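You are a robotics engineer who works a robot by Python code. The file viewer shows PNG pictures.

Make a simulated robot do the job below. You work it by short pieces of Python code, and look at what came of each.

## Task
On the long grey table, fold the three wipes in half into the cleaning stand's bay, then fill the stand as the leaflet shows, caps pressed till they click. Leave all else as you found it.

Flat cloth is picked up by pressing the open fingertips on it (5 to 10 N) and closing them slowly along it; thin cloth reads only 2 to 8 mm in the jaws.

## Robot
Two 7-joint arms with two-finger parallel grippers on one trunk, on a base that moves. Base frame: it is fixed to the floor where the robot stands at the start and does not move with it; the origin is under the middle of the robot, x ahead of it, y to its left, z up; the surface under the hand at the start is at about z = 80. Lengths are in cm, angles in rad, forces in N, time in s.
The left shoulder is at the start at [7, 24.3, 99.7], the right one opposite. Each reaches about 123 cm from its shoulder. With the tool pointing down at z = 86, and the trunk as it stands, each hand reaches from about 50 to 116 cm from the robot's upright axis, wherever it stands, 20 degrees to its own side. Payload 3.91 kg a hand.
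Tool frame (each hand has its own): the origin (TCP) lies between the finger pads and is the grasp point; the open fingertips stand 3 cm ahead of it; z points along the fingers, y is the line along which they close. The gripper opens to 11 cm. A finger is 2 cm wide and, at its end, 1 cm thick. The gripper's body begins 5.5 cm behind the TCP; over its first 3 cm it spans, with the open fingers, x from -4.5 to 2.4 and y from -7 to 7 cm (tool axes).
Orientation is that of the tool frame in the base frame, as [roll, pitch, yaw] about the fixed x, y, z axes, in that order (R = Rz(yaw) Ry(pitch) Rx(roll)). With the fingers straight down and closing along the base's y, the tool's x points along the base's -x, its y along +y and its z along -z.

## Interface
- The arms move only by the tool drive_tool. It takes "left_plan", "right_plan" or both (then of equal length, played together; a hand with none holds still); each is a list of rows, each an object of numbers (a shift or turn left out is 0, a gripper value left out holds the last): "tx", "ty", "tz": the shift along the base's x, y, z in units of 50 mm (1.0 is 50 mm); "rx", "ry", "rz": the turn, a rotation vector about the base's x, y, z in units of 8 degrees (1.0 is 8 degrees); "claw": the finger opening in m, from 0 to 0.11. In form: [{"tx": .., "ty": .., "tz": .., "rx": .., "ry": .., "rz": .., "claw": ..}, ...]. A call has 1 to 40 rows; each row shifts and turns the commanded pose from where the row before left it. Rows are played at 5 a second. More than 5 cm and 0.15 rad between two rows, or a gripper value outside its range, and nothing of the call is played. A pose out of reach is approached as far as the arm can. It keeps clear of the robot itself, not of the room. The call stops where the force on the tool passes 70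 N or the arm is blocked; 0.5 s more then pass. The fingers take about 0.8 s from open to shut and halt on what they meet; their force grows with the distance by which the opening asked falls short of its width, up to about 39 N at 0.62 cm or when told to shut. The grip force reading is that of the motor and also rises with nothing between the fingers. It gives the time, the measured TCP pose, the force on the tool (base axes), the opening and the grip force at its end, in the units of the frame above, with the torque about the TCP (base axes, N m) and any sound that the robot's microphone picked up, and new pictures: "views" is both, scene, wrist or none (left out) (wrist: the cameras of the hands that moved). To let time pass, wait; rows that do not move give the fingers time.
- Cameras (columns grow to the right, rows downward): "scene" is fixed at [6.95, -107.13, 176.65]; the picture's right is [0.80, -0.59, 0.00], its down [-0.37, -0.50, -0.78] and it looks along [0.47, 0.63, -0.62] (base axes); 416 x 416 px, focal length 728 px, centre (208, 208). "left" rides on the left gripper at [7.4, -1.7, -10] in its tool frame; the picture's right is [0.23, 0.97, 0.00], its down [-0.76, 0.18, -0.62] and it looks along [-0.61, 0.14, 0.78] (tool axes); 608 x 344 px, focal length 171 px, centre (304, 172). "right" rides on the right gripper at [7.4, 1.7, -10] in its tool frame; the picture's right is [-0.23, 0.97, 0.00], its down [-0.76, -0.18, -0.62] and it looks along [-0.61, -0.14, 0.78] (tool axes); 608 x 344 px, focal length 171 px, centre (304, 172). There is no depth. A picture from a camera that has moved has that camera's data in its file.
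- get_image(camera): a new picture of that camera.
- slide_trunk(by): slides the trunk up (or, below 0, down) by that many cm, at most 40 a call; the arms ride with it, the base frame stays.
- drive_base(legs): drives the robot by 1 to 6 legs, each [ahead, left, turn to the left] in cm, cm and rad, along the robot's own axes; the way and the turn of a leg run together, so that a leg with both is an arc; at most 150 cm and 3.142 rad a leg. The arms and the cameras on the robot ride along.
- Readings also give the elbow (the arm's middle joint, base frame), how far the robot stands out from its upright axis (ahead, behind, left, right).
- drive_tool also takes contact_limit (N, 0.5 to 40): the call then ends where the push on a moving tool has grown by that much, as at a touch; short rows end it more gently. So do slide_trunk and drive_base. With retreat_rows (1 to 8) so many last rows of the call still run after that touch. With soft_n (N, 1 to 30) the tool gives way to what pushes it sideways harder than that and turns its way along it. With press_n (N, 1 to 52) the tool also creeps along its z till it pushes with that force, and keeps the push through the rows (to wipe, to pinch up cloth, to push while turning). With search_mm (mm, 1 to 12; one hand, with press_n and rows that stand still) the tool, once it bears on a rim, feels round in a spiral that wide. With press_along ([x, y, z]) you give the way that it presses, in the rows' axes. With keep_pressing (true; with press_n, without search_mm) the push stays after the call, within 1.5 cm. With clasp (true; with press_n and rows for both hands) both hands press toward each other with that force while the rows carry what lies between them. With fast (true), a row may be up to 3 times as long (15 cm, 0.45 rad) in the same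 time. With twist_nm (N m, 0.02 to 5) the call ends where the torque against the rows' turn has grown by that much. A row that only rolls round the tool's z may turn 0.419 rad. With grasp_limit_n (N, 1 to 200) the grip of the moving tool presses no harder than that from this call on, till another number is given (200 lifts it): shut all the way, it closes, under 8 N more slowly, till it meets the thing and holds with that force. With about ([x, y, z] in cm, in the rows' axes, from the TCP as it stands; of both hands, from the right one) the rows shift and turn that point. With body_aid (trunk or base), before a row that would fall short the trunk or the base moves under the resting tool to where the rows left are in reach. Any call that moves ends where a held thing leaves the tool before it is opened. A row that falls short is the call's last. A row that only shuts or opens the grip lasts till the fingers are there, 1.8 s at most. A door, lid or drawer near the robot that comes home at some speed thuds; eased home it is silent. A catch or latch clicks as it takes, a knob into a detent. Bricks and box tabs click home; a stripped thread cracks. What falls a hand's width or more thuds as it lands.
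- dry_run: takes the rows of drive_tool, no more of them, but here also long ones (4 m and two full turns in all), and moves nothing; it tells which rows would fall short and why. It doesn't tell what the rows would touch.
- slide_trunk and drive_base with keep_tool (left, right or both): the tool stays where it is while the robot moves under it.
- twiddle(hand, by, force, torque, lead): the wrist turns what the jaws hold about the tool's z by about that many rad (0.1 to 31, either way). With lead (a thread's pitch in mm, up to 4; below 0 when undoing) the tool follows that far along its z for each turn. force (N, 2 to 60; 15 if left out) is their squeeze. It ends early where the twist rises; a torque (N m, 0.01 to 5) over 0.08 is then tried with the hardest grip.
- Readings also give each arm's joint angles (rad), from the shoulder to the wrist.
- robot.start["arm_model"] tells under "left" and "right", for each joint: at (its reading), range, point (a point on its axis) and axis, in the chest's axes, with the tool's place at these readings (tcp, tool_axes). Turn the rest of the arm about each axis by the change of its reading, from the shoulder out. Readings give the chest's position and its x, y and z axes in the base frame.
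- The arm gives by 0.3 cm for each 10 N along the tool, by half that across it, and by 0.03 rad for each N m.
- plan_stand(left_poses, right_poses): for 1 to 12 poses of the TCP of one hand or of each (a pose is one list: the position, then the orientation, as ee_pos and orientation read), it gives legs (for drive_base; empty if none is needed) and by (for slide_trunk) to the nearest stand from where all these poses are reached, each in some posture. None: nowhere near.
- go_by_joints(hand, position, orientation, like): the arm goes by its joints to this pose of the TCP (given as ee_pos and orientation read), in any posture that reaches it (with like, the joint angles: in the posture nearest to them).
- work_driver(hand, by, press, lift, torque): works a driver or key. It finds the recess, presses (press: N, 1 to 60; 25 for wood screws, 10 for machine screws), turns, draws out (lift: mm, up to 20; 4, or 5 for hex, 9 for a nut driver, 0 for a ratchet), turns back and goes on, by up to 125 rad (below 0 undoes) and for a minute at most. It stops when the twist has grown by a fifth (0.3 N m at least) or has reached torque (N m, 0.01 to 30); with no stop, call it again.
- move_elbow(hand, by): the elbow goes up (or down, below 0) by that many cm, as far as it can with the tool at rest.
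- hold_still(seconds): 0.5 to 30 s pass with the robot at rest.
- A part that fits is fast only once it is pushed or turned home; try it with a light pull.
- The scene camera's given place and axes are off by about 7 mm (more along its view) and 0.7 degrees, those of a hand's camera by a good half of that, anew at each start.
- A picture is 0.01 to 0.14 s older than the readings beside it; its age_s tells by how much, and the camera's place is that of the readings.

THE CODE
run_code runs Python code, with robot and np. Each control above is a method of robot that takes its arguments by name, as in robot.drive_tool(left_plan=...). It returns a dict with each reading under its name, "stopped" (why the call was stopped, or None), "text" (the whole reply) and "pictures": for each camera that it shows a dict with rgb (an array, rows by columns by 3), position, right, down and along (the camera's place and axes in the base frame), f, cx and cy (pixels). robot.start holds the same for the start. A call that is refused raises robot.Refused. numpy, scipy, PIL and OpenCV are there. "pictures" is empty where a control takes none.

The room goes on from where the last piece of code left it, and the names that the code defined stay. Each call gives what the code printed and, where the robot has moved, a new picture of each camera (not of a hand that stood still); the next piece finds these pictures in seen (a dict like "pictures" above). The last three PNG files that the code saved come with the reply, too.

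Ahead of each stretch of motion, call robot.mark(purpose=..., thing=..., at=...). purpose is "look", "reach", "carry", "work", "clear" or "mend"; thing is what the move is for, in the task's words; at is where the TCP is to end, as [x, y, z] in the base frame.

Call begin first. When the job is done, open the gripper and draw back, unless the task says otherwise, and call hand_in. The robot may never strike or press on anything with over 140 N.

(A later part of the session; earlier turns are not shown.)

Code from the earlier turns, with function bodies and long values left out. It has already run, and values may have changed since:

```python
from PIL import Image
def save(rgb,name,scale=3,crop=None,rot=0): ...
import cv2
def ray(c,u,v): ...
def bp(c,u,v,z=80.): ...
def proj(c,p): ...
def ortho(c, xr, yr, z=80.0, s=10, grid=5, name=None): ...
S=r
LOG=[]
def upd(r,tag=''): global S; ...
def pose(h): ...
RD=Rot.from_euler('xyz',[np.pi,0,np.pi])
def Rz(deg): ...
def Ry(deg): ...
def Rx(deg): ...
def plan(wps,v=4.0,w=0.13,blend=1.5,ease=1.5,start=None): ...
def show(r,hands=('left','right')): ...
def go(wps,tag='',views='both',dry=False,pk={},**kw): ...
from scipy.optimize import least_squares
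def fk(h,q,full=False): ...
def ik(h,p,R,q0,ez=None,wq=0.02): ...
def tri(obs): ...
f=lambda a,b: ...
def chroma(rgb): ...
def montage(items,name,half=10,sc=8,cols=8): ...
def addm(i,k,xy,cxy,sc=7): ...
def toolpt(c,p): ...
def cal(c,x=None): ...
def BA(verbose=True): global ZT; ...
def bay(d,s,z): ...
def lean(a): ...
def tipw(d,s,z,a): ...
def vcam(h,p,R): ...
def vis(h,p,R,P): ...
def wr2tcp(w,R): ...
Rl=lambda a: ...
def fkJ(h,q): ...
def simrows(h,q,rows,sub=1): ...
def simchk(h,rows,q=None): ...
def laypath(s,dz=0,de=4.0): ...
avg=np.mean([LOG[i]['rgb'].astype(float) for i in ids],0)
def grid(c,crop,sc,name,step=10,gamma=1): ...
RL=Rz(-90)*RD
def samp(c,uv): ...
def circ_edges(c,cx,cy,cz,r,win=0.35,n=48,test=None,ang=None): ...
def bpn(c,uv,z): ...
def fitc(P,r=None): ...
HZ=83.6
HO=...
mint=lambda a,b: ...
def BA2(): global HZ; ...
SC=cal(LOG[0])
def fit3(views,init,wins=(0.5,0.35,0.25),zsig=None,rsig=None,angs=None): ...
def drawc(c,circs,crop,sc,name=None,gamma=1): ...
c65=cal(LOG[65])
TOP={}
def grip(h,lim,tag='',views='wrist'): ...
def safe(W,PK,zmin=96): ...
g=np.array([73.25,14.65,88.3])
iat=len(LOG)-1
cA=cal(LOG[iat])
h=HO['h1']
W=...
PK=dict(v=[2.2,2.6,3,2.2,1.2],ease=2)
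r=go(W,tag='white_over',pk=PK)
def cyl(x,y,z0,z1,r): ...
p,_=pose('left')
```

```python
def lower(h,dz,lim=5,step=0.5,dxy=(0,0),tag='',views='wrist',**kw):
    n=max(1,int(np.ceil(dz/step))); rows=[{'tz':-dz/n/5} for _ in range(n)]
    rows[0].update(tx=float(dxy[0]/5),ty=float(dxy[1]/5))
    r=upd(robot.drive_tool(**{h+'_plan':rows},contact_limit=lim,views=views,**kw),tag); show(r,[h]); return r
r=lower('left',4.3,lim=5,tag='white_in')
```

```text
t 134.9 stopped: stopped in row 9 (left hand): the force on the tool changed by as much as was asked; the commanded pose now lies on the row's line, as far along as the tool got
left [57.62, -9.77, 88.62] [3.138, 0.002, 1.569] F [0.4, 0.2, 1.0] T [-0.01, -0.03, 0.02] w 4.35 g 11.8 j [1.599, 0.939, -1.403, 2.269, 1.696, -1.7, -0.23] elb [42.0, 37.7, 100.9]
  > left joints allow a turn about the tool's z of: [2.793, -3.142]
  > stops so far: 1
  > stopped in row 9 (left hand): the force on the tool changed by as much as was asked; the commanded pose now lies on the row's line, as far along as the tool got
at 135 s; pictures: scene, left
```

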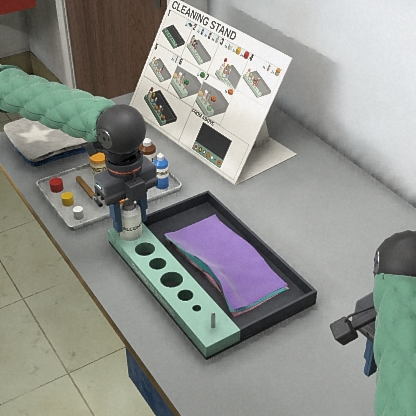

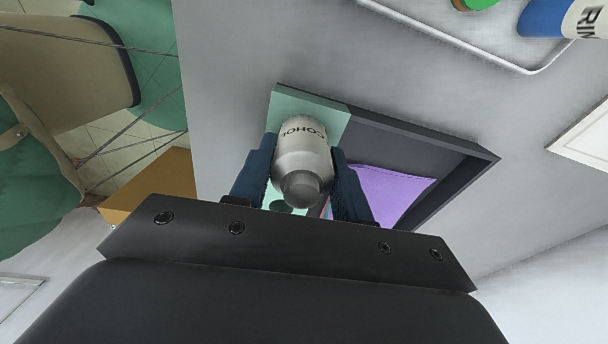

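```python
def release(h,w):
    r=upd(robot.drive_tool(**{h+'_plan':[{'claw':w/100}]})); return r
p,_=pose('left')
robot.mark(purpose="clear",thing="white bottle",at=list(map(float,p+[0,0,8])))
release('left',5.6)
RBn=Rz(-46)*RD; g=np.array([73.19,8.63,87.7])
W={'left':[(p+[0,0,8],RL,None),([g[0]-2,g[1]-2,96.5],RBn,5.0),(g+[0,0,7],RBn,5.0),(g,RBn,5.0)]}; PK=dict(v=[2.4,3.2,2,1.8],ease=2)
safe(W,PK)
robot.mark(purpose="reach",thing="brown bottle",at=list(g))
r=go(W,tag='brown_at',pk=PK,views='both')
p,_=pose('left')
_=drawc(cal(LOG[-1]),cyl(p[0],p[1],80.25,87.3,1.83)+[(p[0],p[1],89.36,0.92)],(220,70,390,220),8,'a.png')
```

```text
left 18 rows; margin 0.2 elbow min z 100.3 end [ 36.  43. 100.] [ 1.6   1.08 -1.45  1.89  1.62 -1.7   0.01]
t 139.5 stopped: None
left [73.18, 8.7, 87.84] [-3.142, -0.003, 2.342] F [-0.4, 0.9, -0.1] T [-0.11, -0.03, 0.01] w 5.05 g 0.0 j [1.597, 1.082, -1.452, 1.89, 1.623, -1.7, 0.016] elb [35.8, 42.2, 100.7]
  > left joints allow a turn about the tool's z of: [2.967, -2.967]
  > stops so far: 1
at 139 s; pictures: scene, left, a.png
```

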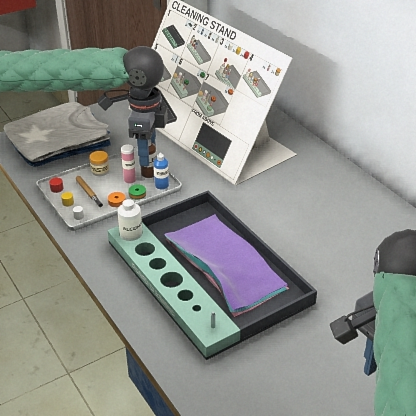

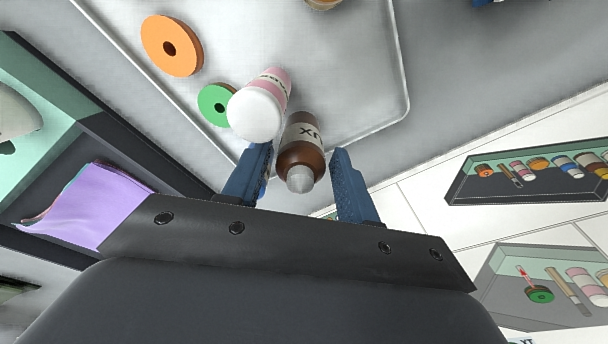

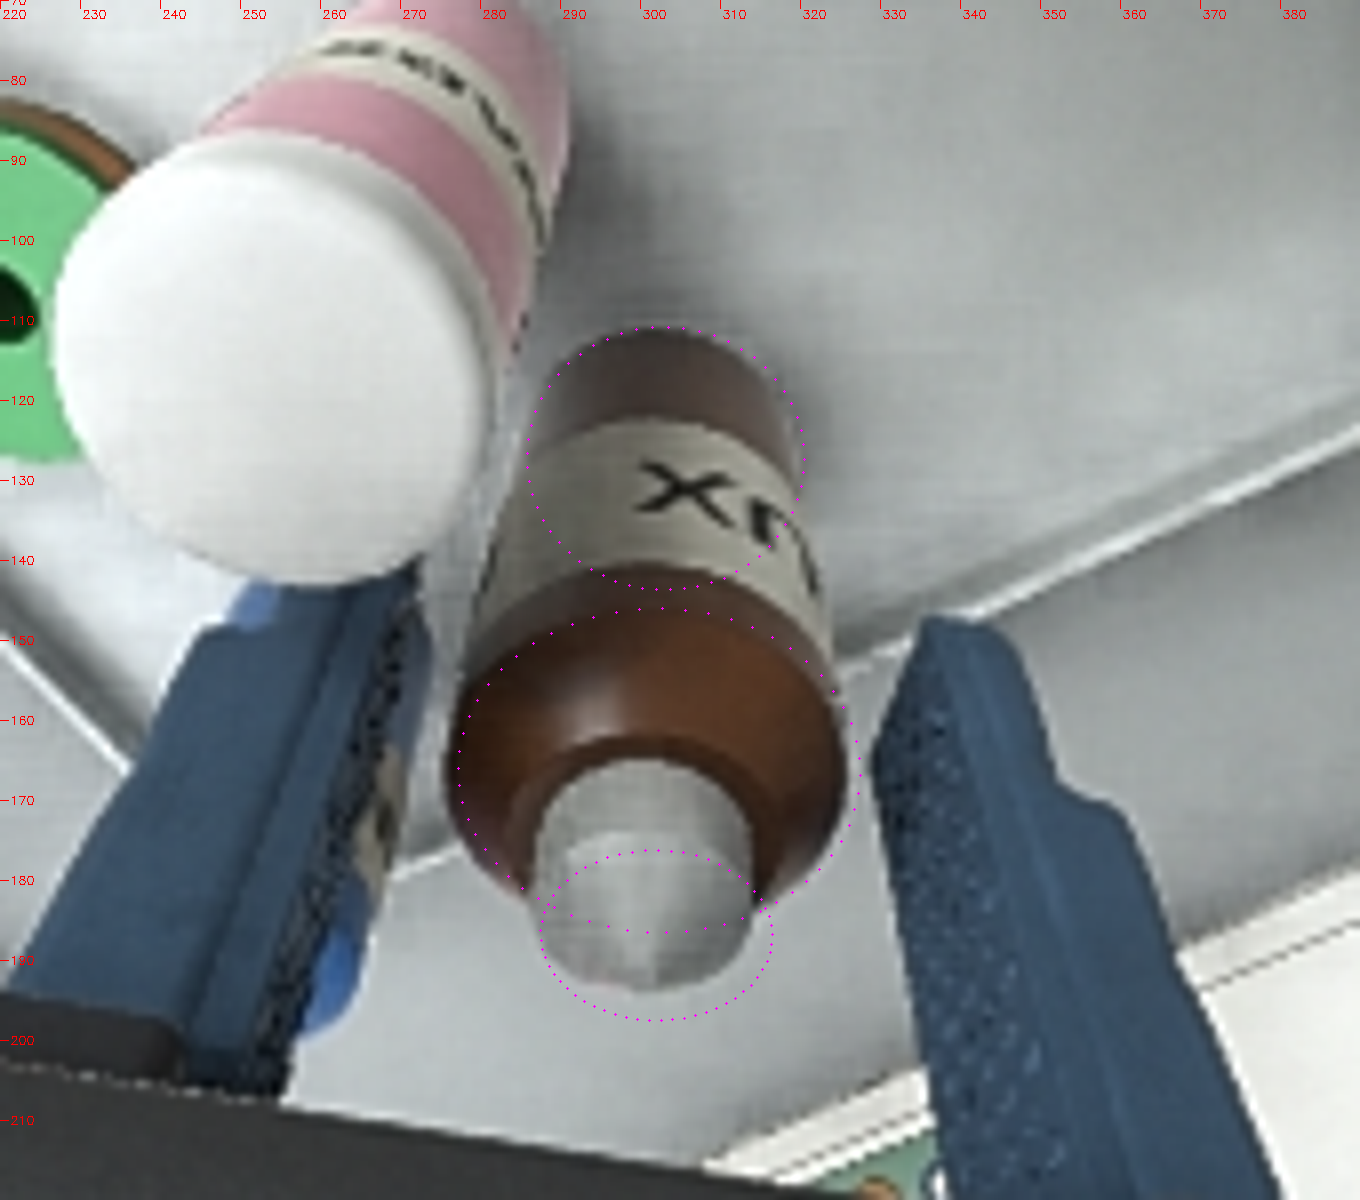

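```python
cB2=cal(LOG[-1])
TOP['green']=np.array([67.1,3.55,81.7,1.88])
for k in ('pink','orange','green'):
    x,n,m=fit3([SC,c65,cB2,cal(LOG[62])] if k!='green' else [SC,cB2,cal(LOG[62]),cal(LOG[26])],TOP[k],wins=(0.35,0.25,0.2)); print(k,x.round(2),n,m.round(3)); TOP[k]=x
r=grip('left',15,'brown_grip')
assert 3.2<r['left_width']<4.0
p,_=pose('left'); h=HO['h2']; zg=p[2]
W={'left':[(p+[0,0,8],RBn,None),(p+[-0.3,-2,11],Rz(-52)*RD,None),([64,h[1]+1,96.5],Rz(-85)*RD,None),([h[0]+1,h[1],94],RL,None),([h[0],h[1],93],RL,None),([h[0],h[1],zg+3.9],RL,None)]}; PK=dict(v=[2.2,2.4,3,2.4,1.4,1.0],ease=2)
safe(W,PK)
robot.mark(purpose="carry",thing="brown bottle",at=[float(h[0]),float(h[1]),float(zg+0.36)])
r=go(W,tag='brown_over',pk=PK)
p,_=pose('left')
_=drawc(cal(LOG[-1]),[(h[0],h[1],HZ,h[2])]+cyl(p[0],p[1],p[2]-(zg-80.25),p[2]-0.6,S['left_width']/2),(240,70,370,220),8,'a.png')
```

```text
pink [68.34  8.97 89.13  1.37] [48, 44, 43, 0] 0.04
orange [62.09  3.98 81.69  1.88] [48, 39, 48, 0] 0.026
green [67.07  3.72 81.66  1.9 ] [48, 33, 22, 48] 0.045
t 140.6 stopped: None
left [73.17, 8.71, 87.7] [-3.14, -0.002, 2.342] F [0.1, 0.0, 0.3] T [-0.01, -0.02, 0.01] w 3.6 g 14.8 j [1.595, 1.082, -1.449, 1.89, 1.623, -1.7, 0.016] elb [35.8, 42.2, 100.5]
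  > left joints allow a turn about the tool's z of: [2.967, -2.967]
  > stops so far: 1
left 20 rows; margin 0.18 elbow min z 100.5 end [ 47.  34. 103.] [ 1.64  0.82 -1.39  2.24  1.75 -1.72 -0.13]
t 144.9 stopped: None
left [57.34, -15.5, 91.6] [-3.142, 0.0, 1.567] F [0.1, 0.1, -0.3] T [-0.01, 0.01, 0.01] w 3.6 g 15.1 j [1.635, 0.815, -1.379, 2.241, 1.747, -1.728, -0.129] elb [46.7, 33.0, 102.6]
  > left joints allow a turn about the tool's z of: [2.793, -3.142]
  > stops so far: 1
at 145 s; pictures: scene, left, a.png
```

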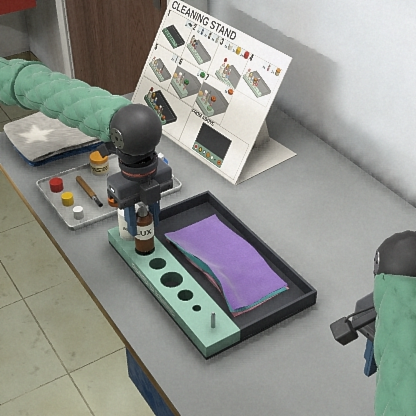

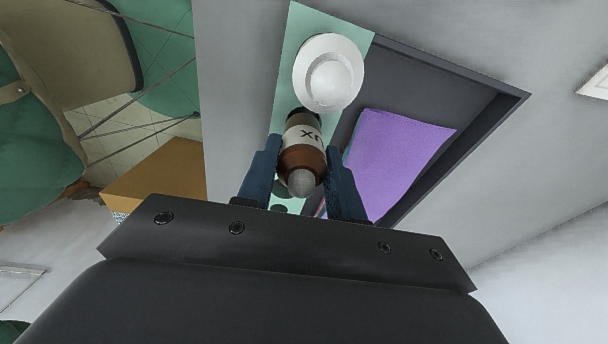

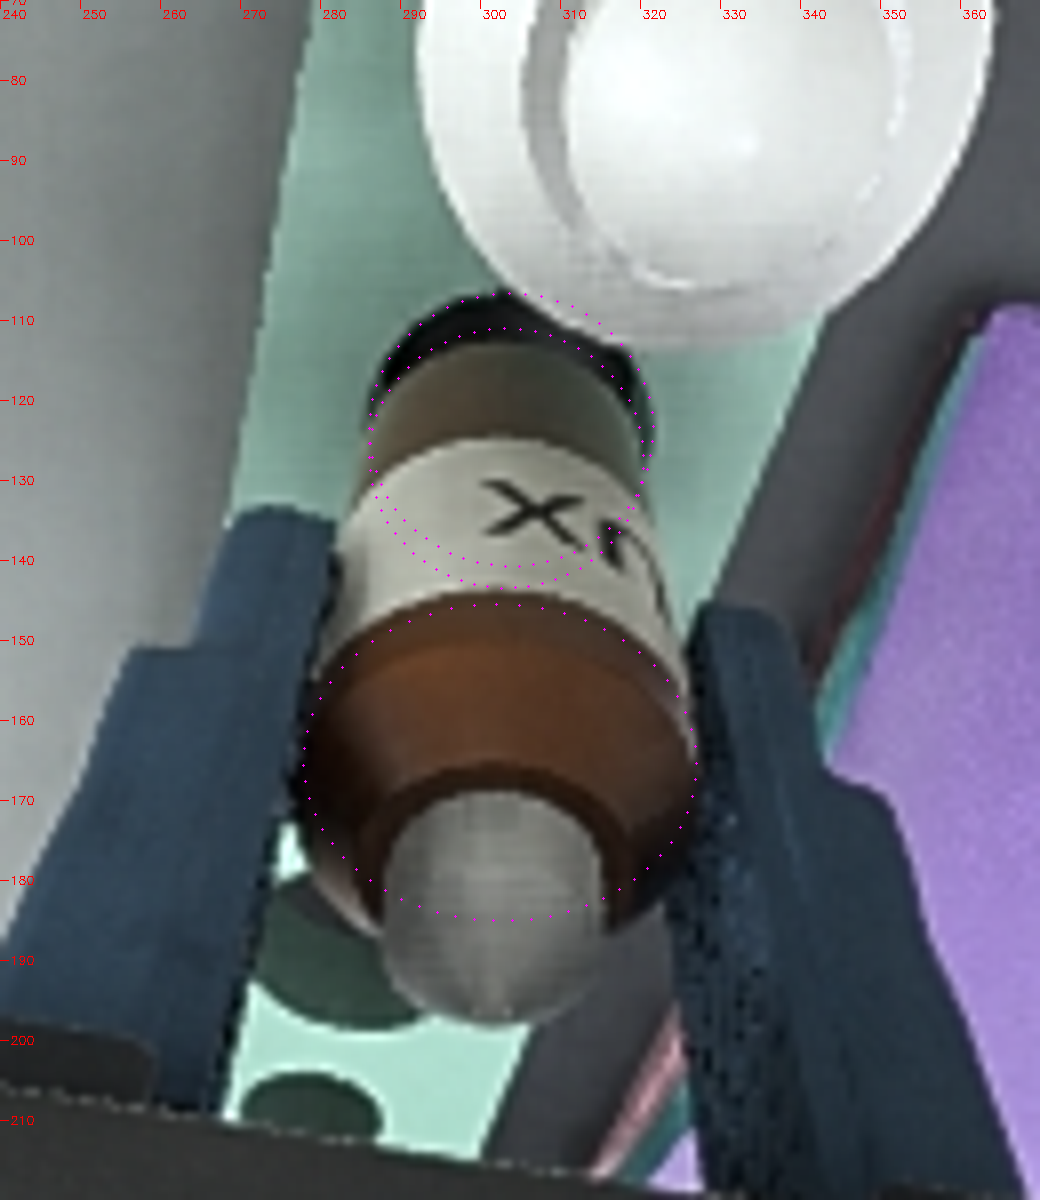

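```python
r=lower('left',4.1,lim=5,dxy=(0.07,0.21),tag='brown_in')
```

```text
t 147.4 stopped: stopped in row 9 (left hand): the force on the tool changed by as much as was asked; the commanded pose now lies on the row's line, as far along as the tool got
left [57.39, -15.25, 88.07] [-3.142, 0.0, 1.567] F [0.1, 0.0, 1.2] T [-0.03, -0.02, 0.01] w 3.6 g 14.9 j [1.595, 0.826, -1.415, 2.255, 1.686, -1.693, -0.136] elb [46.4, 33.5, 100.9]
  > left joints allow a turn about the tool's z of: [2.793, -3.142]
  > stops so far: 1
  > stopped in row 9 (left hand): the force on the tool changed by as much as was asked; the commanded pose now lies on the row's line, as far along as the tool got
at 147 s; pictures: scene, left
```

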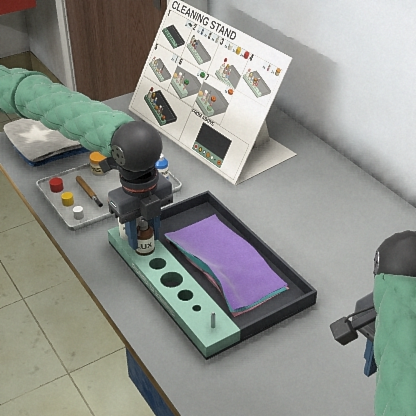

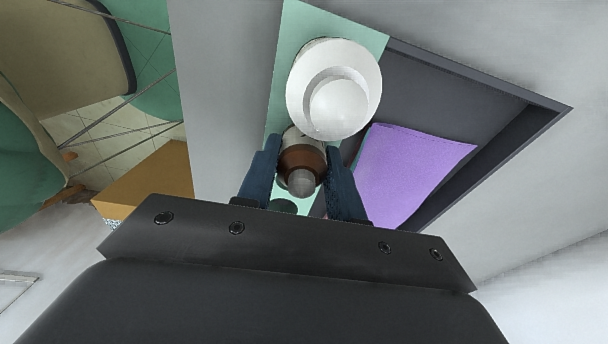

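```python
p,_=pose('left')
robot.mark(purpose="clear",thing="brown bottle",at=list(map(float,p+[0,0,7])))
release('left',4.7)
g=np.array([73.08,3.14,87.1])
W={'left':[(p+[0,0,7],RL,None),(p+[5,2,8.5],RL,None),([g[0]-0.5,g[1]-1.5,95],RL,4.4),(g+[0,0,6],RL,4.4),(g,RL,4.4)]}; PK=dict(v=[2.4,2.8,3.2,2,1.8],ease=2)
safe(W,PK)
robot.mark(purpose="reach",thing="blue bottle",at=list(g))
r=go(W,tag='blue_at',pk=PK,views='both')
p,_=pose('left')
_=drawc(cal(LOG[-1]),cyl(p[0],p[1],80.25,86.2,1.52)+[(p[0],p[1],88.4,0.73)],(220,70,390,220),8,'a.png')
```

```text
left 18 rows; margin 0.21 elbow min z 99.3 end [39. 40. 99.] [ 1.56  1.01 -1.41  1.92  1.61 -1.7  -0.66]
t 152.0 stopped: None
left [73.14, 3.23, 87.14] [-3.142, 0.005, 1.574] F [0.0, 0.0, 0.4] T [0.01, -0.01, 0.01] w 4.41 g 0.1 j [1.55, 1.011, -1.403, 1.915, 1.609, -1.707, -0.66] elb [39.0, 40.1, 99.4]
  > left joints allow a turn about the tool's z of: [2.269, -3.665]
  > stops so far: 1
at 152 s; pictures: scene, left, a.png
```

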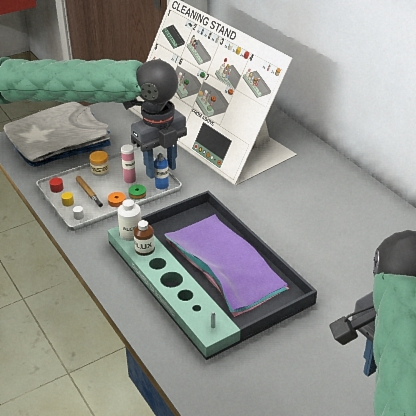

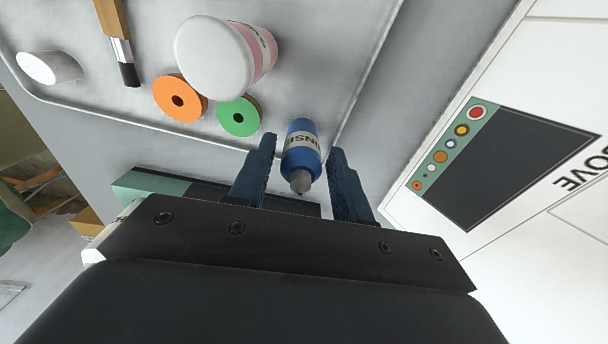

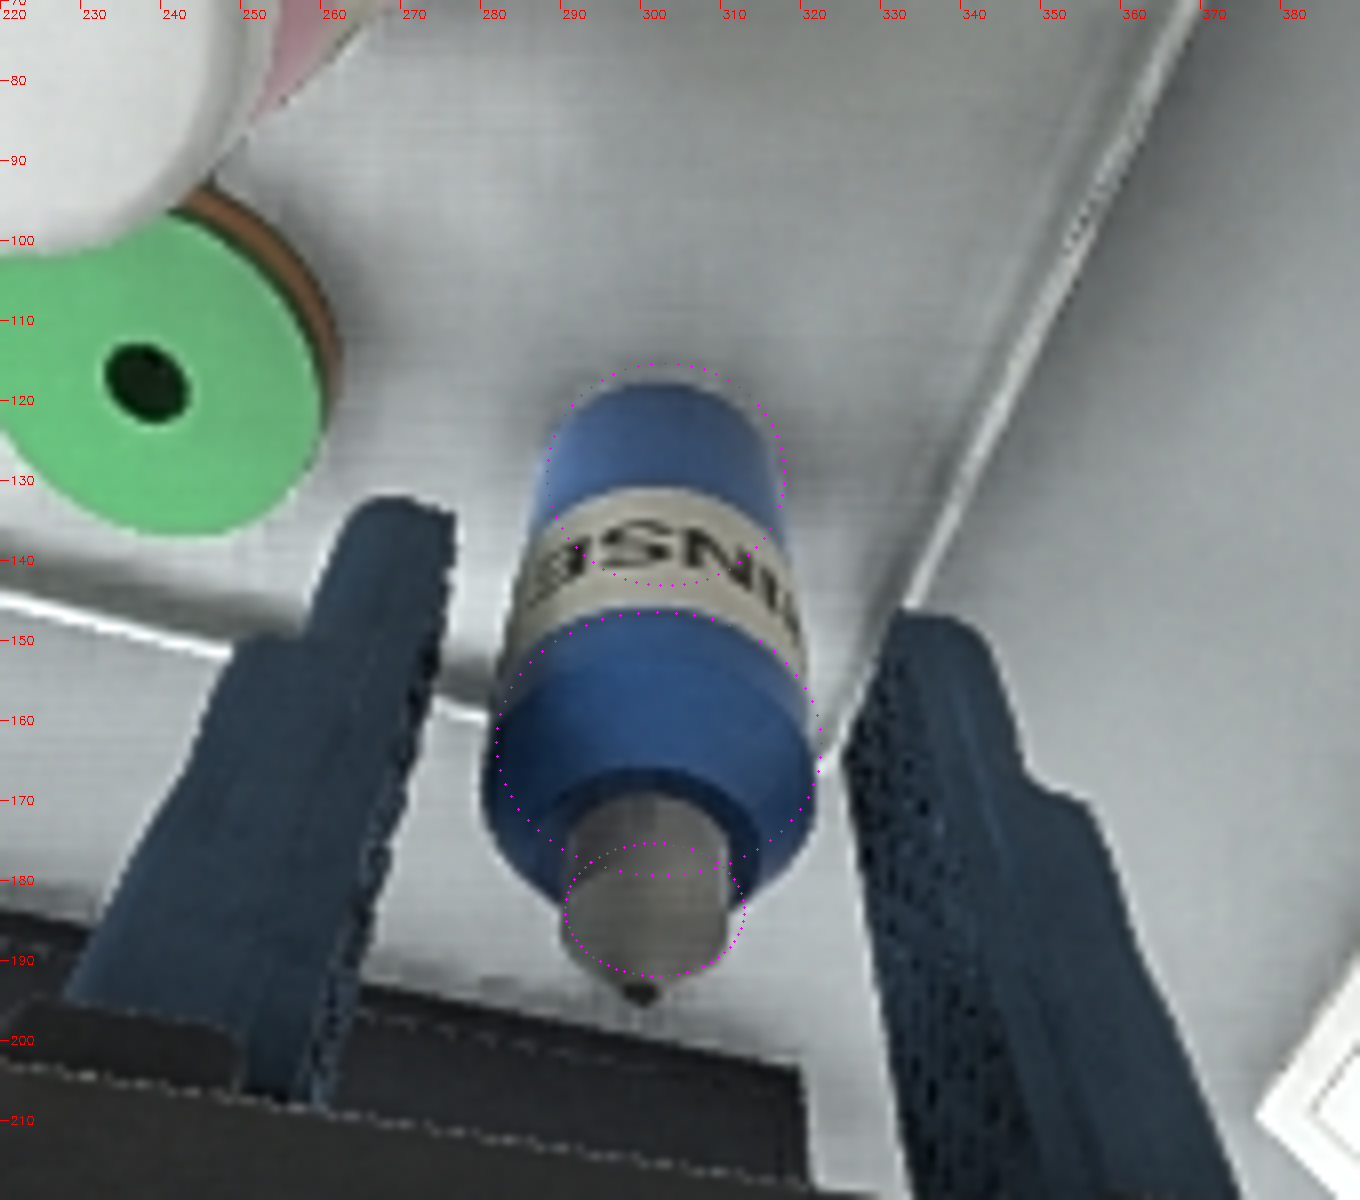

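```python
cBl=cal(LOG[-1])
r=grip('left',15,'blue_grip')
assert 2.6<r['left_width']<3.4
p,_=pose('left'); h=HO['h3']; zg=p[2]; t=np.array([h[0]+0.03,h[1]+0.15])
W={'left':[(p+[0,0,5.5],RL,None),([66,-17,94.5],RL,None),([t[0]+2,t[1]-0.2,93.5],RL,None),([*t,92.4],RL,None),([*t,zg+3.9],RL,None)]}; PK=dict(v=[2.2,3.2,2.6,1.4,1.0],ease=2)
safe(W,PK)
robot.mark(purpose="carry",thing="blue bottle",at=[float(h[0]),float(h[1]),float(zg+0.36)])
r=go(W,tag='blue_over',pk=PK)
p,_=pose('left')
_=drawc(cal(LOG[-1]),[(h[0],h[1],HZ,h[2])]+cyl(h[0],h[1],p[2]-(zg-80.25),p[2]-0.6,S['left_width']/2),(240,70,370,220),8,'a.png')
```

```text
t 153.5 stopped: None
left [73.13, 3.23, 87.09] [-3.138, 0.004, 1.573] F [0.3, 0.1, 0.2] T [-0.02, 0.04, 0.01] w 2.99 g 14.6 j [1.55, 1.009, -1.403, 1.913, 1.609, -1.71, -0.66] elb [39.1, 40.0, 99.4]
  > left joints allow a turn about the tool's z of: [2.269, -3.665]
  > stops so far: 1
left 18 rows; margin 0.23 elbow min z 99.4 end [ 50.  29. 102.] [ 1.62  0.72 -1.38  2.22  1.73 -1.72 -0.05]
t 157.4 stopped: None
left [57.22, -20.23, 91.0] [3.136, 0.0, 1.573] F [-0.1, 0.0, -0.2] T [0.01, 0.0, 0.01] w 2.99 g 14.2 j [1.627, 0.717, -1.384, 2.22, 1.726, -1.719, -0.049] elb [50.1, 29.0, 102.4]
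  > left joints allow a turn about the tool's z of: [2.967, -3.142]
  > stops so far: 1
at 157 s; pictures: scene, left, a.png
```

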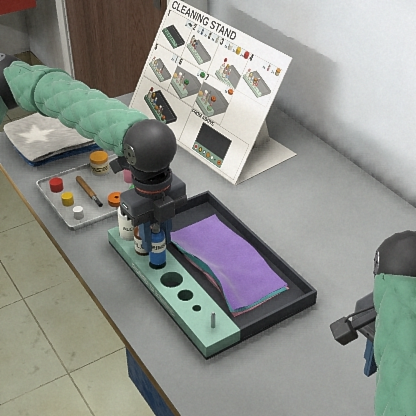

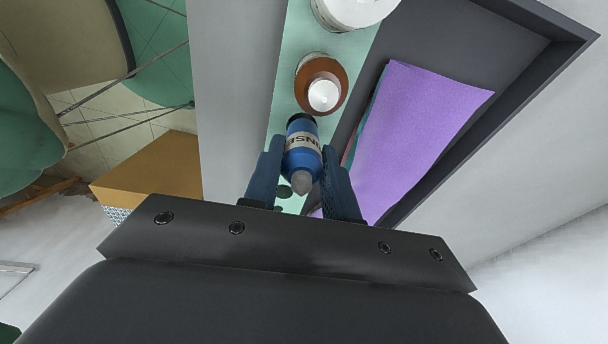

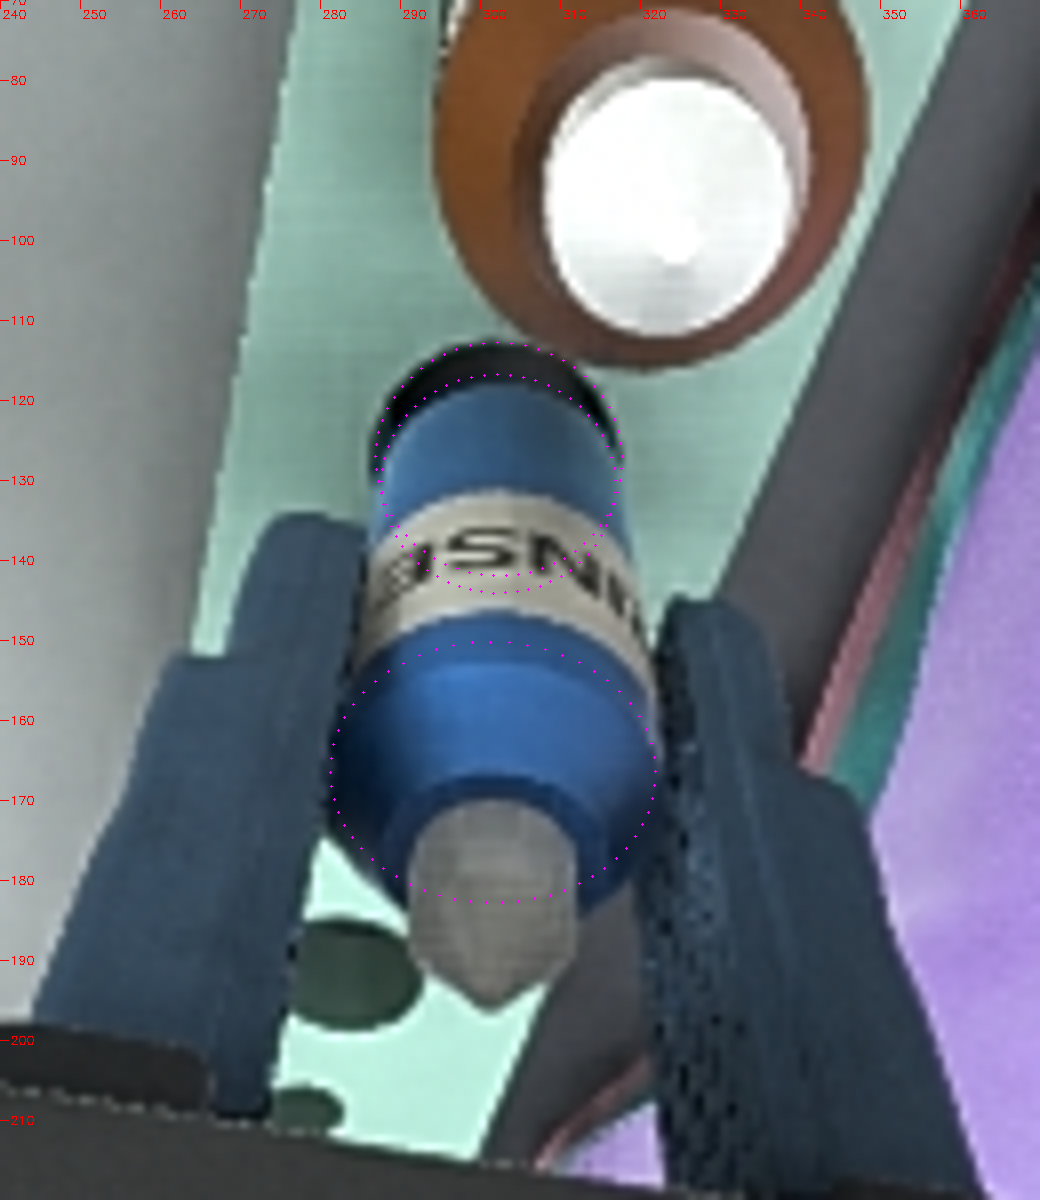

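```python
r=lower('left',4.1,lim=5,dxy=(0.0,0.07),tag='blue_in')
```

```text
t 159.8 stopped: stopped in row 9 (left hand): the force on the tool changed by as much as was asked; the commanded pose now lies on the row's line, as far along as the tool got
left [57.23, -20.16, 87.47] [3.136, 0.0, 1.574] F [0.1, 0.2, 1.1] T [0.0, -0.03, 0.02] w 2.99 g 14.8 j [1.588, 0.724, -1.421, 2.234, 1.667, -1.688, -0.051] elb [50.0, 29.3, 100.6]
  > left joints allow a turn about the tool's z of: [2.793, -2.967]
  > stops so far: 1
  > stopped in row 9 (left hand): the force on the tool changed by as much as was asked; the commanded pose now lies on the row's line, as far along as the tool got
at 160 s; pictures: scene, left
```

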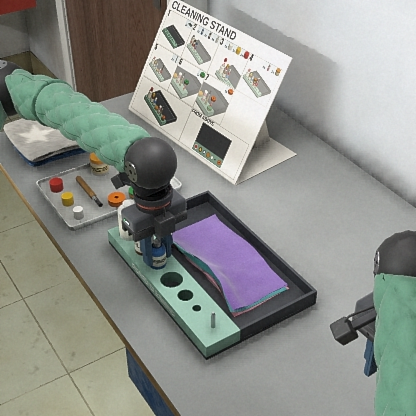

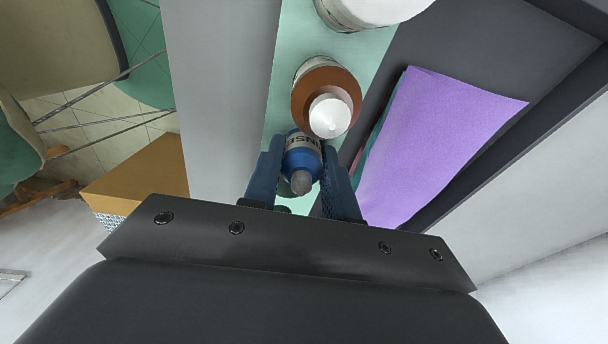

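```python
for a,b in [((73,227),(169.5,131)),((36.7,183),(140,0))]: print(tri([(SC,a),(c65,b)]))
print([bp(c65,*uv,81.1).round(2) for uv in [(146.5,30),(157,80),(164.5,115)]])
p,_=pose('left')
robot.mark(purpose="clear",thing="blue bottle",at=list(map(float,p+[0,0,8.5])))
release('left',4.0)
g=np.array([53.77,15.70,84.05])
W={'left':[(p+[0,0,7],RL,None),(p+[-0.5,4,9.5],RL,None),([55.5,-3,97],RL,None),(g+[0,-1.5,6],RL,3.8),(g+[0,0,3.5],RL,3.8),(g,RL,3.8)]}; PK=dict(v=[2.4,2.8,3.4,3.4,2,1.4],ease=2)
safe(W,PK)
robot.mark(purpose="reach",thing="red cap",at=list(g))
r=go(W,tag='red_at',pk=PK,views='both')
p,_=pose('left')
_=drawc(cal(LOG[-1]),cyl(p[0],p[1],80.25,82.49,1.41),(240,90,370,200),8,'a.png')
```

```text
(array([50.09562536,  1.27584593, 81.22729112]), [0.18, 0.18])
(array([50.62303224, 19.07984511, 81.43695435]), [0.02, 0.02])
[array([50.24, 16.14, 81.1 ]), array([49.94,  9.96, 81.1 ]), array([49.68,  4.29, 81.1 ])]
left 20 rows; margin 0.2 elbow min z 99.1 end [16. 50. 99.] [ 1.48  1.47 -1.38  2.28  1.63 -1.65 -0.75]
t 165.3 stopped: None
left [53.84, 15.63, 84.03] [3.14, 0.002, 1.564] F [0.0, -0.1, 0.1] T [0.03, 0.01, 0.02] w 3.71 g 0.1 j [1.431, 1.463, -1.332, 2.283, 1.62, -1.649, -0.754] elb [16.6, 49.6, 99.0]
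  > left joints allow a turn about the tool's z of: [2.094, -3.665]
  > stops so far: 1
at 165 s; pictures: scene, left, a.png
```

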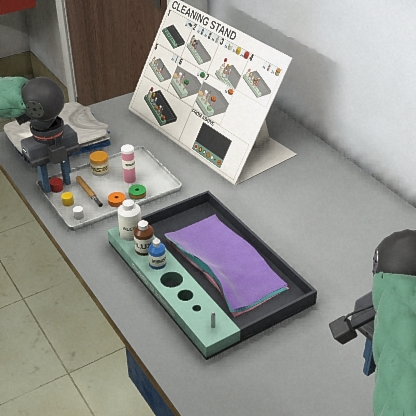

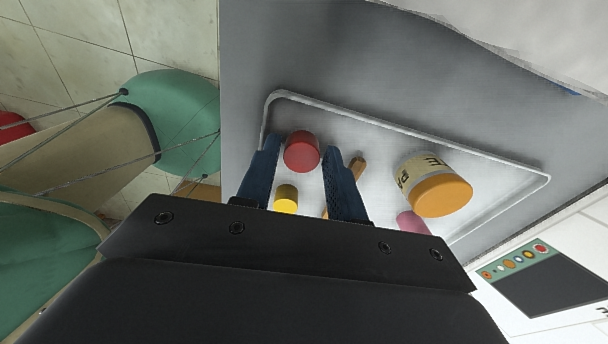

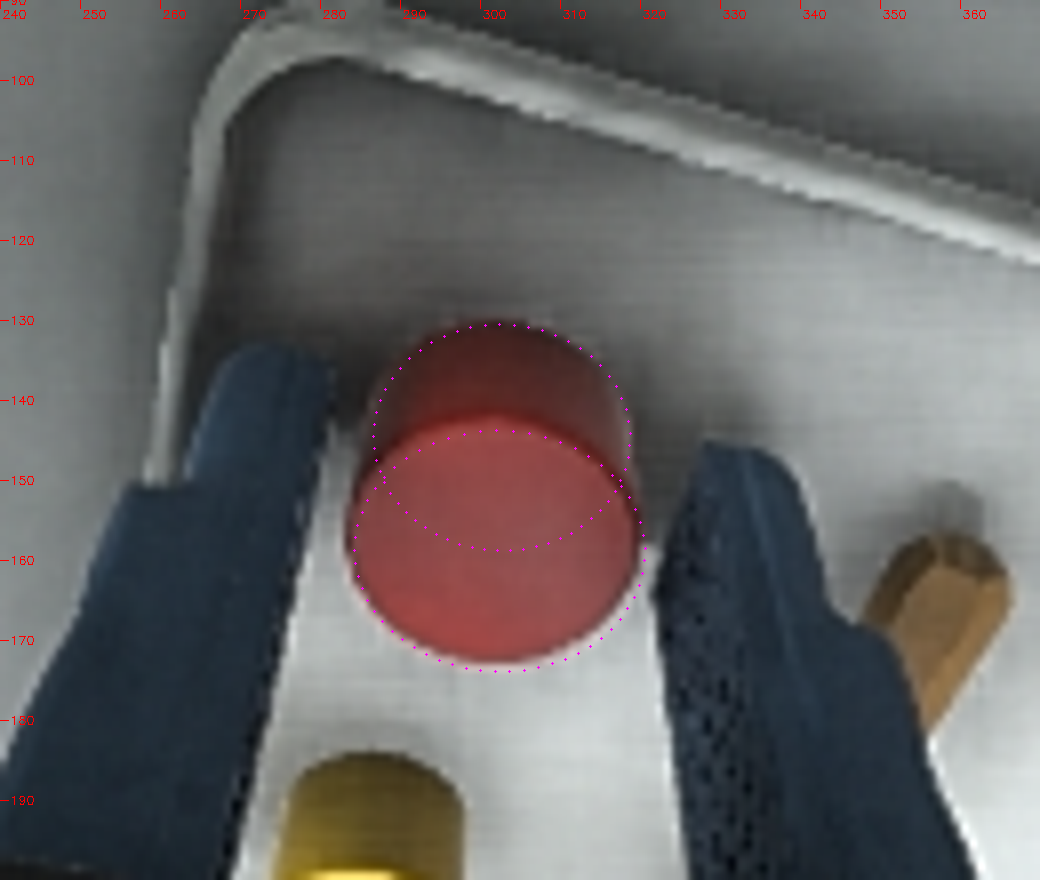

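```python
SC2=cal(LOG[-2]); assert SC2['cam']=='scene'
r=grip('left',30,'red_grip')
def find(tag,cam='left'): return cal([d for d in LOG if d['tag']==tag and d['cam']==cam][-1])
def held(c,z,r0,wins=(0.3,0.2,0.15)):
    p=c['ee']; x=np.array([p[0],p[1],r0])
    for win in wins:
        E=circ_edges(c,x[0],x[1],z,x[2],win=win); x,rms=fitc(bpn(c,E,z),r0)
    return x,len(E),rms
print('red in hand',held(cal(LOG[-1]),82.49,1.41),S['left_ee_pos'])
NZ={}
for k,hk,z,r0,vs in [('white','h1',91.0,1.1,['brown_over','brown_in']),('brown','h2',89.65,0.92,['blue_over','blue_in'])]:
    V=[SC2]+[find(t) for t in vs]
    x,n,m=fit3(V,[*HO[hk][:2],z,r0],wins=(0.3,0.2,0.15)); NZ[k]=x; print(k,x.round(2),n,m.round(3))
a=drawc(find('brown_in'),[NZ['white']],(280,25,400,150),6); b=drawc(find('blue_in'),[NZ['brown']],(275,40,395,165),6); c_=drawc(SC2,NZ.values(),(110,190,182,265),10)
Image.fromarray(np.hstack([a,b])).save('a.png'); Image.fromarray(c_).save('b.png')
```

```text
t 166.4 stopped: None
left [53.81, 15.67, 84.09] [3.142, 0.003, 1.564] F [-0.4, 0.3, 1.0] T [0.02, -0.03, 0.02] w 2.81 g 27.4 j [1.431, 1.463, -1.33, 2.283, 1.621, -1.651, -0.756] elb [16.6, 49.6, 99.0]
  > left joints allow a turn about the tool's z of: [2.094, -3.665]
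  > stops so far: 1
red in hand (array([53.79991878, 15.74266527,  1.39595314]), 48, np.float64(0.024156264824626468)) [53.81, 15.67, 84.09]
white [57.63 -9.81 91.1   1.11] [48, 33, 46] 0.031
brown [ 57.36 -15.33  89.74   0.91] [48, 48, 47] 0.017
at 166 s; pictures: scene, left, a.png, b.png
```

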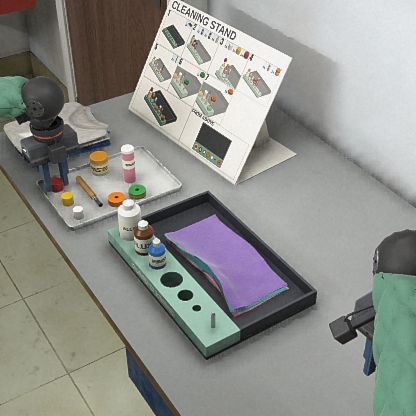

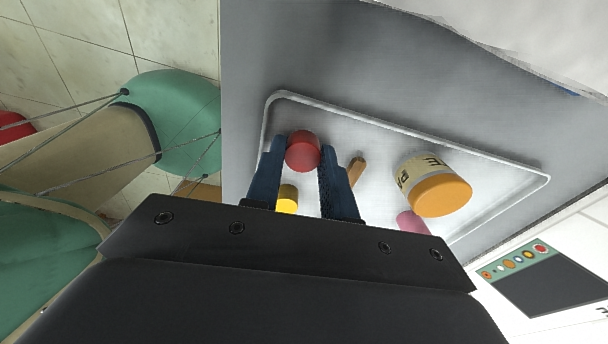

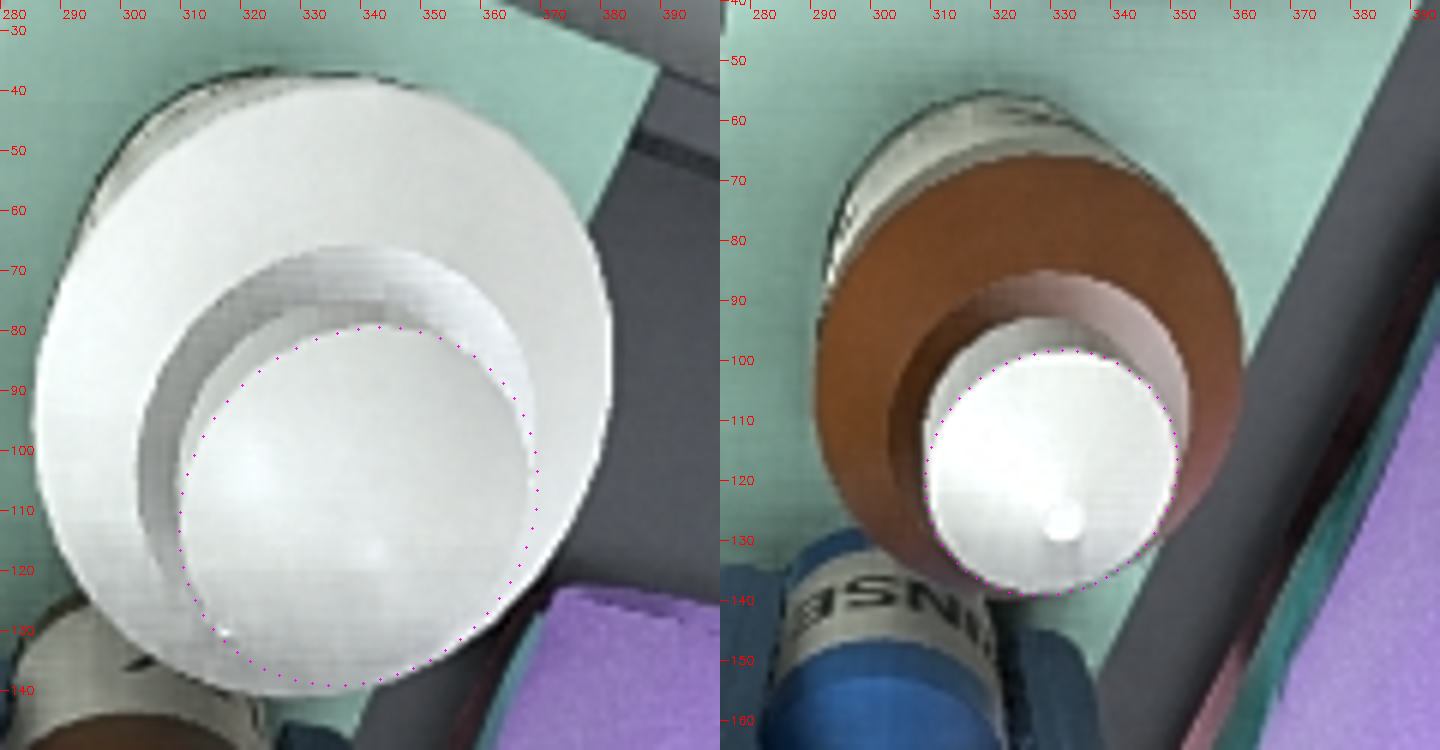

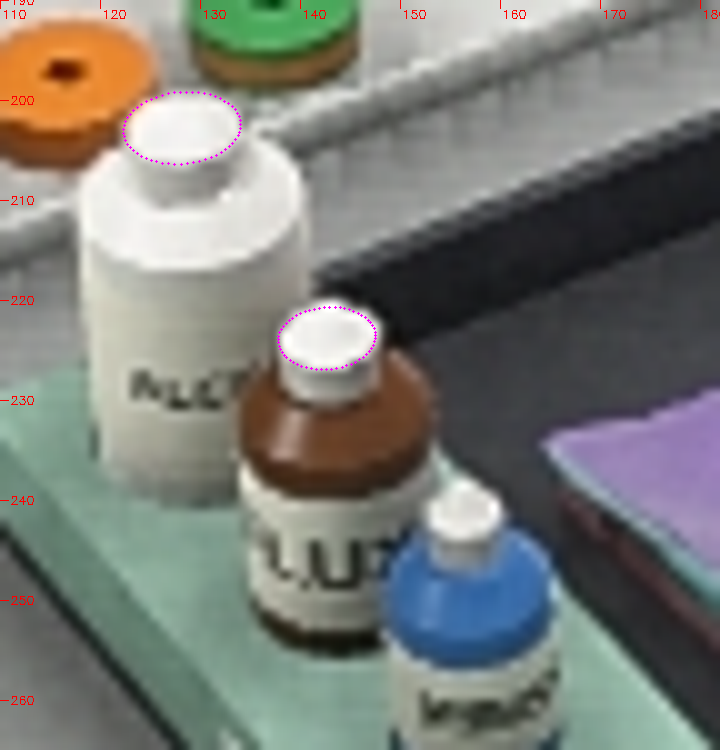

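```python
p,_=pose('left'); t=np.array([57.64,-9.88])
W={'left':[(p+[0,0,4],RL,None),([56,3,97],RL,None),([t[0],t[1]+1,98],RL,None),([*t,97.3],RL,None),([*t,96.2],RL,None)]}; PK=dict(v=[2.2,3.3,3,1.4,1.0],ease=2)
safe(W,PK)
robot.mark(purpose="carry",thing="red cap",at=[float(t[0]),float(t[1]),93.8])
r=go(W,tag='red_over',pk=PK)
p,_=pose('left'); c=cal(LOG[-1])
print(held(c,p[2]-1.6,1.41),p)
_=drawc(c,[NZ['white'],(57.63,-9.81,p[2]-3.84,1.41),(57.63,-9.81,p[2]-1.6,1.41)],(250,80,360,190),10,'a.png')
```

```text
left 15 rows; margin 0.16 elbow min z 98.8 end [ 43.  37. 102.] [ 1.62  0.9  -1.27  2.22  1.8  -1.82 -0.21]
t 170.5 stopped: None
left [57.71, -9.89, 96.14] [-3.14, -0.002, 1.573] F [0.2, 0.0, 0.1] T [0.0, 0.02, 0.0] w 2.81 g 27.3 j [1.655, 0.911, -1.304, 2.227, 1.813, -1.799, -0.216] elb [42.9, 36.7, 103.4]
  > left joints allow a turn about the tool's z of: [2.793, -3.316]
  > stops so far: 1
(array([57.67821957, -9.74199847,  1.44272446]), 40, np.float64(0.03014582249607554)) [57.71 -9.89 96.14]
at 170 s; pictures: scene, left, a.png
```

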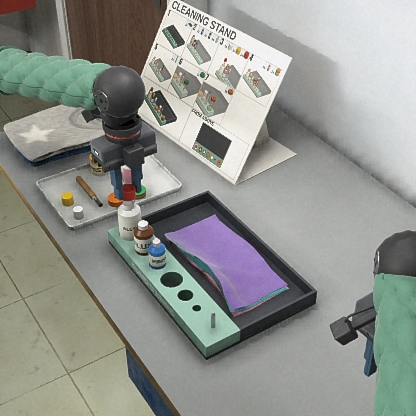

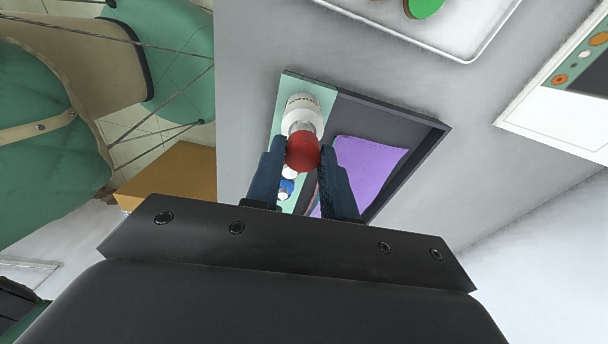

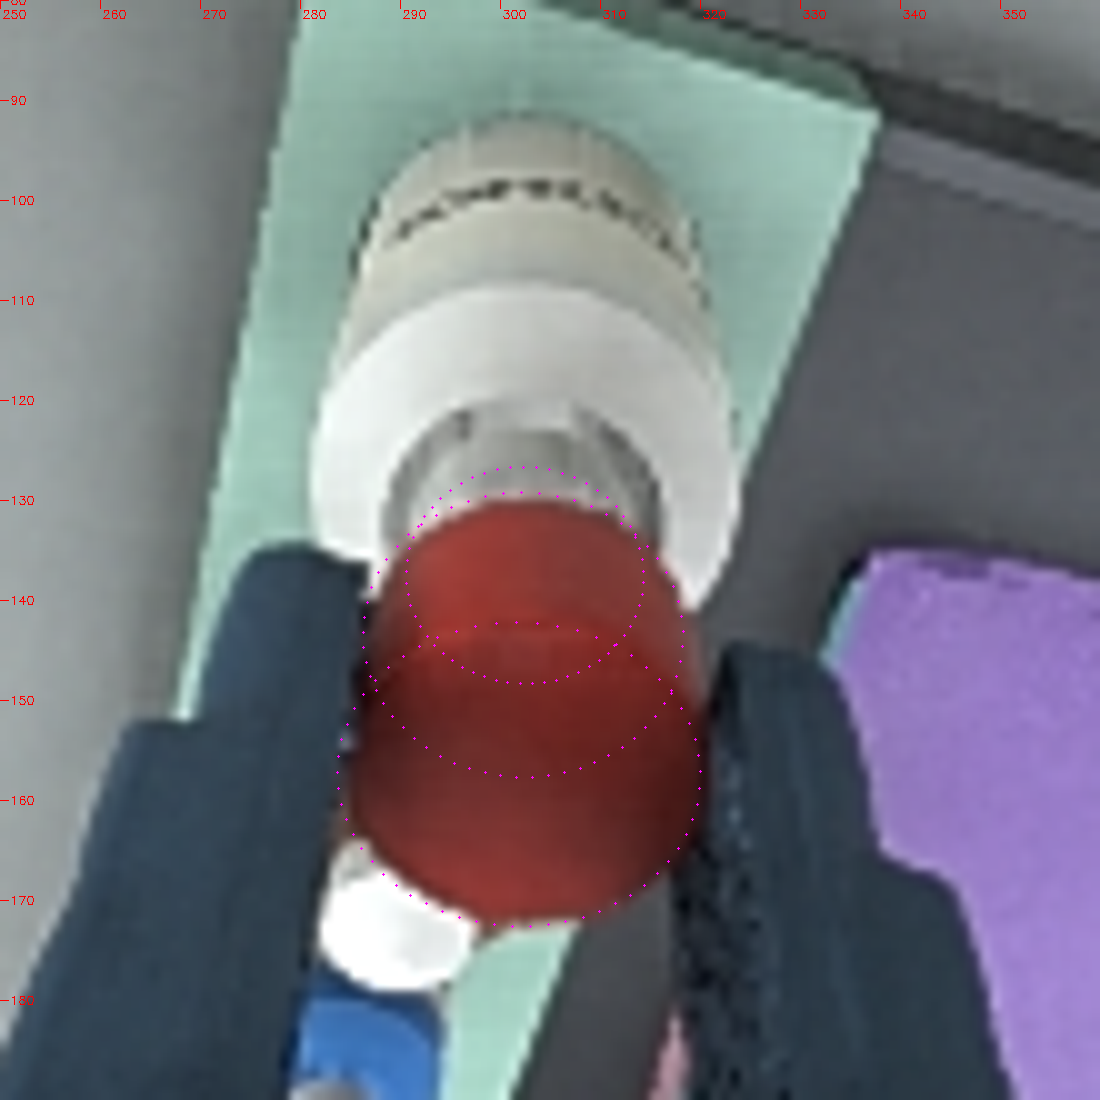

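```python
robot.mark(purpose="work",thing="red cap",at=[57.64,-9.88,93.8])
r=lower('left',3.0,lim=6,step=0.3,dxy=(-0.06,0.0),tag='red_touch')
```

```text
t 172.8 stopped: stopped in row 9 (left hand): the force on the tool changed by as much as was asked; the commanded pose now lies on the row's line, as far along as the tool got
left [57.64, -9.91, 93.93] [-3.14, -0.002, 1.573] F [0.3, -0.2, 1.2] T [0.01, 0.01, 0.01] w 2.81 g 27.2 j [1.639, 0.918, -1.332, 2.241, 1.782, -1.772, -0.22] elb [42.7, 37.0, 102.6]
  > left joints allow a turn about the tool's z of: [2.793, -3.316]
  > stops so far: 1
  > stopped in row 9 (left hand): the force on the tool changed by as much as was asked; the commanded pose now lies on the row's line, as far along as the tool got
at 173 s; pictures: scene, left
```

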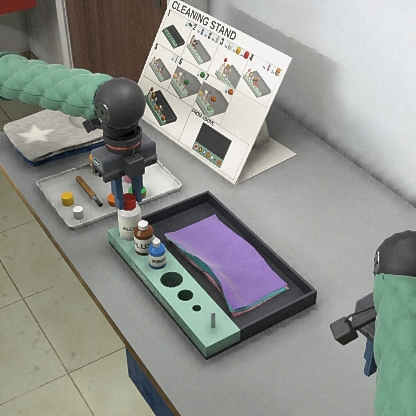

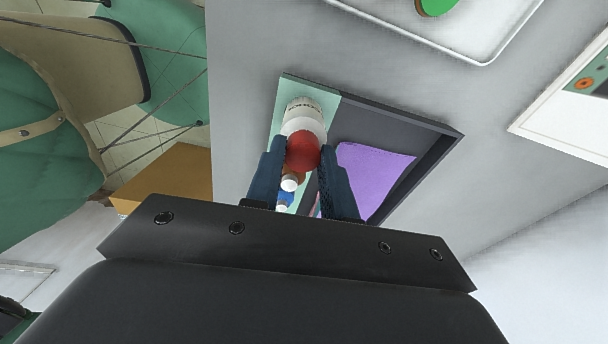

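```python
r=upd(robot.drive_tool(left_plan=[{}]*6,press_n=25,views='wrist'),'red_press'); show(r,['left'])
```

```text
t 174.2 stopped: None
left [57.6, -9.88, 93.78] [3.138, 0.0, 1.572] F [0.9, 0.0, 24.4] T [0.0, -0.02, 0.01] w 2.81 g 27.1 j [1.634, 0.922, -1.332, 2.243, 1.773, -1.768, -0.222] elb [42.6, 37.1, 102.4]
  > left joints allow a turn about the tool's z of: [2.793, -3.316]
  > heard: snap
  > stops so far: 1
at 174 s; pictures: scene
```

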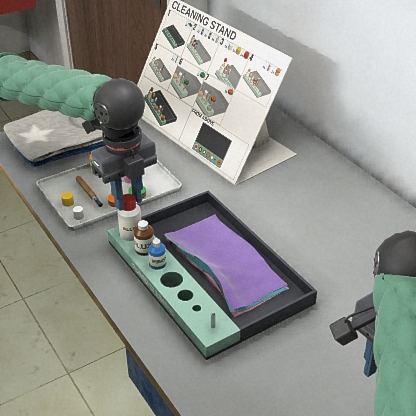

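```python
def pullcheck(tag,up=1.35):
    c0=robot.get_image(camera='left')['pictures']['left']; z0=S['left_ee_pos'][2]
    r=upd(robot.drive_tool(left_plan=[{'tz':up/15}]*3+[{},{}],views='both'),tag); show(r,['left'])
    c1=r['pictures']['left']
    Image.fromarray(np.hstack([grid(c0,(265,80,340,180),8,None),grid(c1,(265,80,340,180),8,None)])).save('a.png')
    return S['left_ee_pos'][2]-z0
dz=pullcheck('red_pull'); print(dz)
```

```text
t 175.3 stopped: None
left [57.62, -9.85, 94.21] [-3.14, -0.002, 1.573] F [0.2, -0.1, -1.1] T [0.03, 0.03, 0.01] w 2.81 g 27.1 j [1.637, 0.918, -1.325, 2.241, 1.785, -1.777, -0.218] elb [42.7, 37.0, 102.6]
  > left joints allow a turn about the tool's z of: [2.793, -3.316]
  > stops so far: 1
0.4299999999999926
at 175 s; pictures: scene, left, a.png
```

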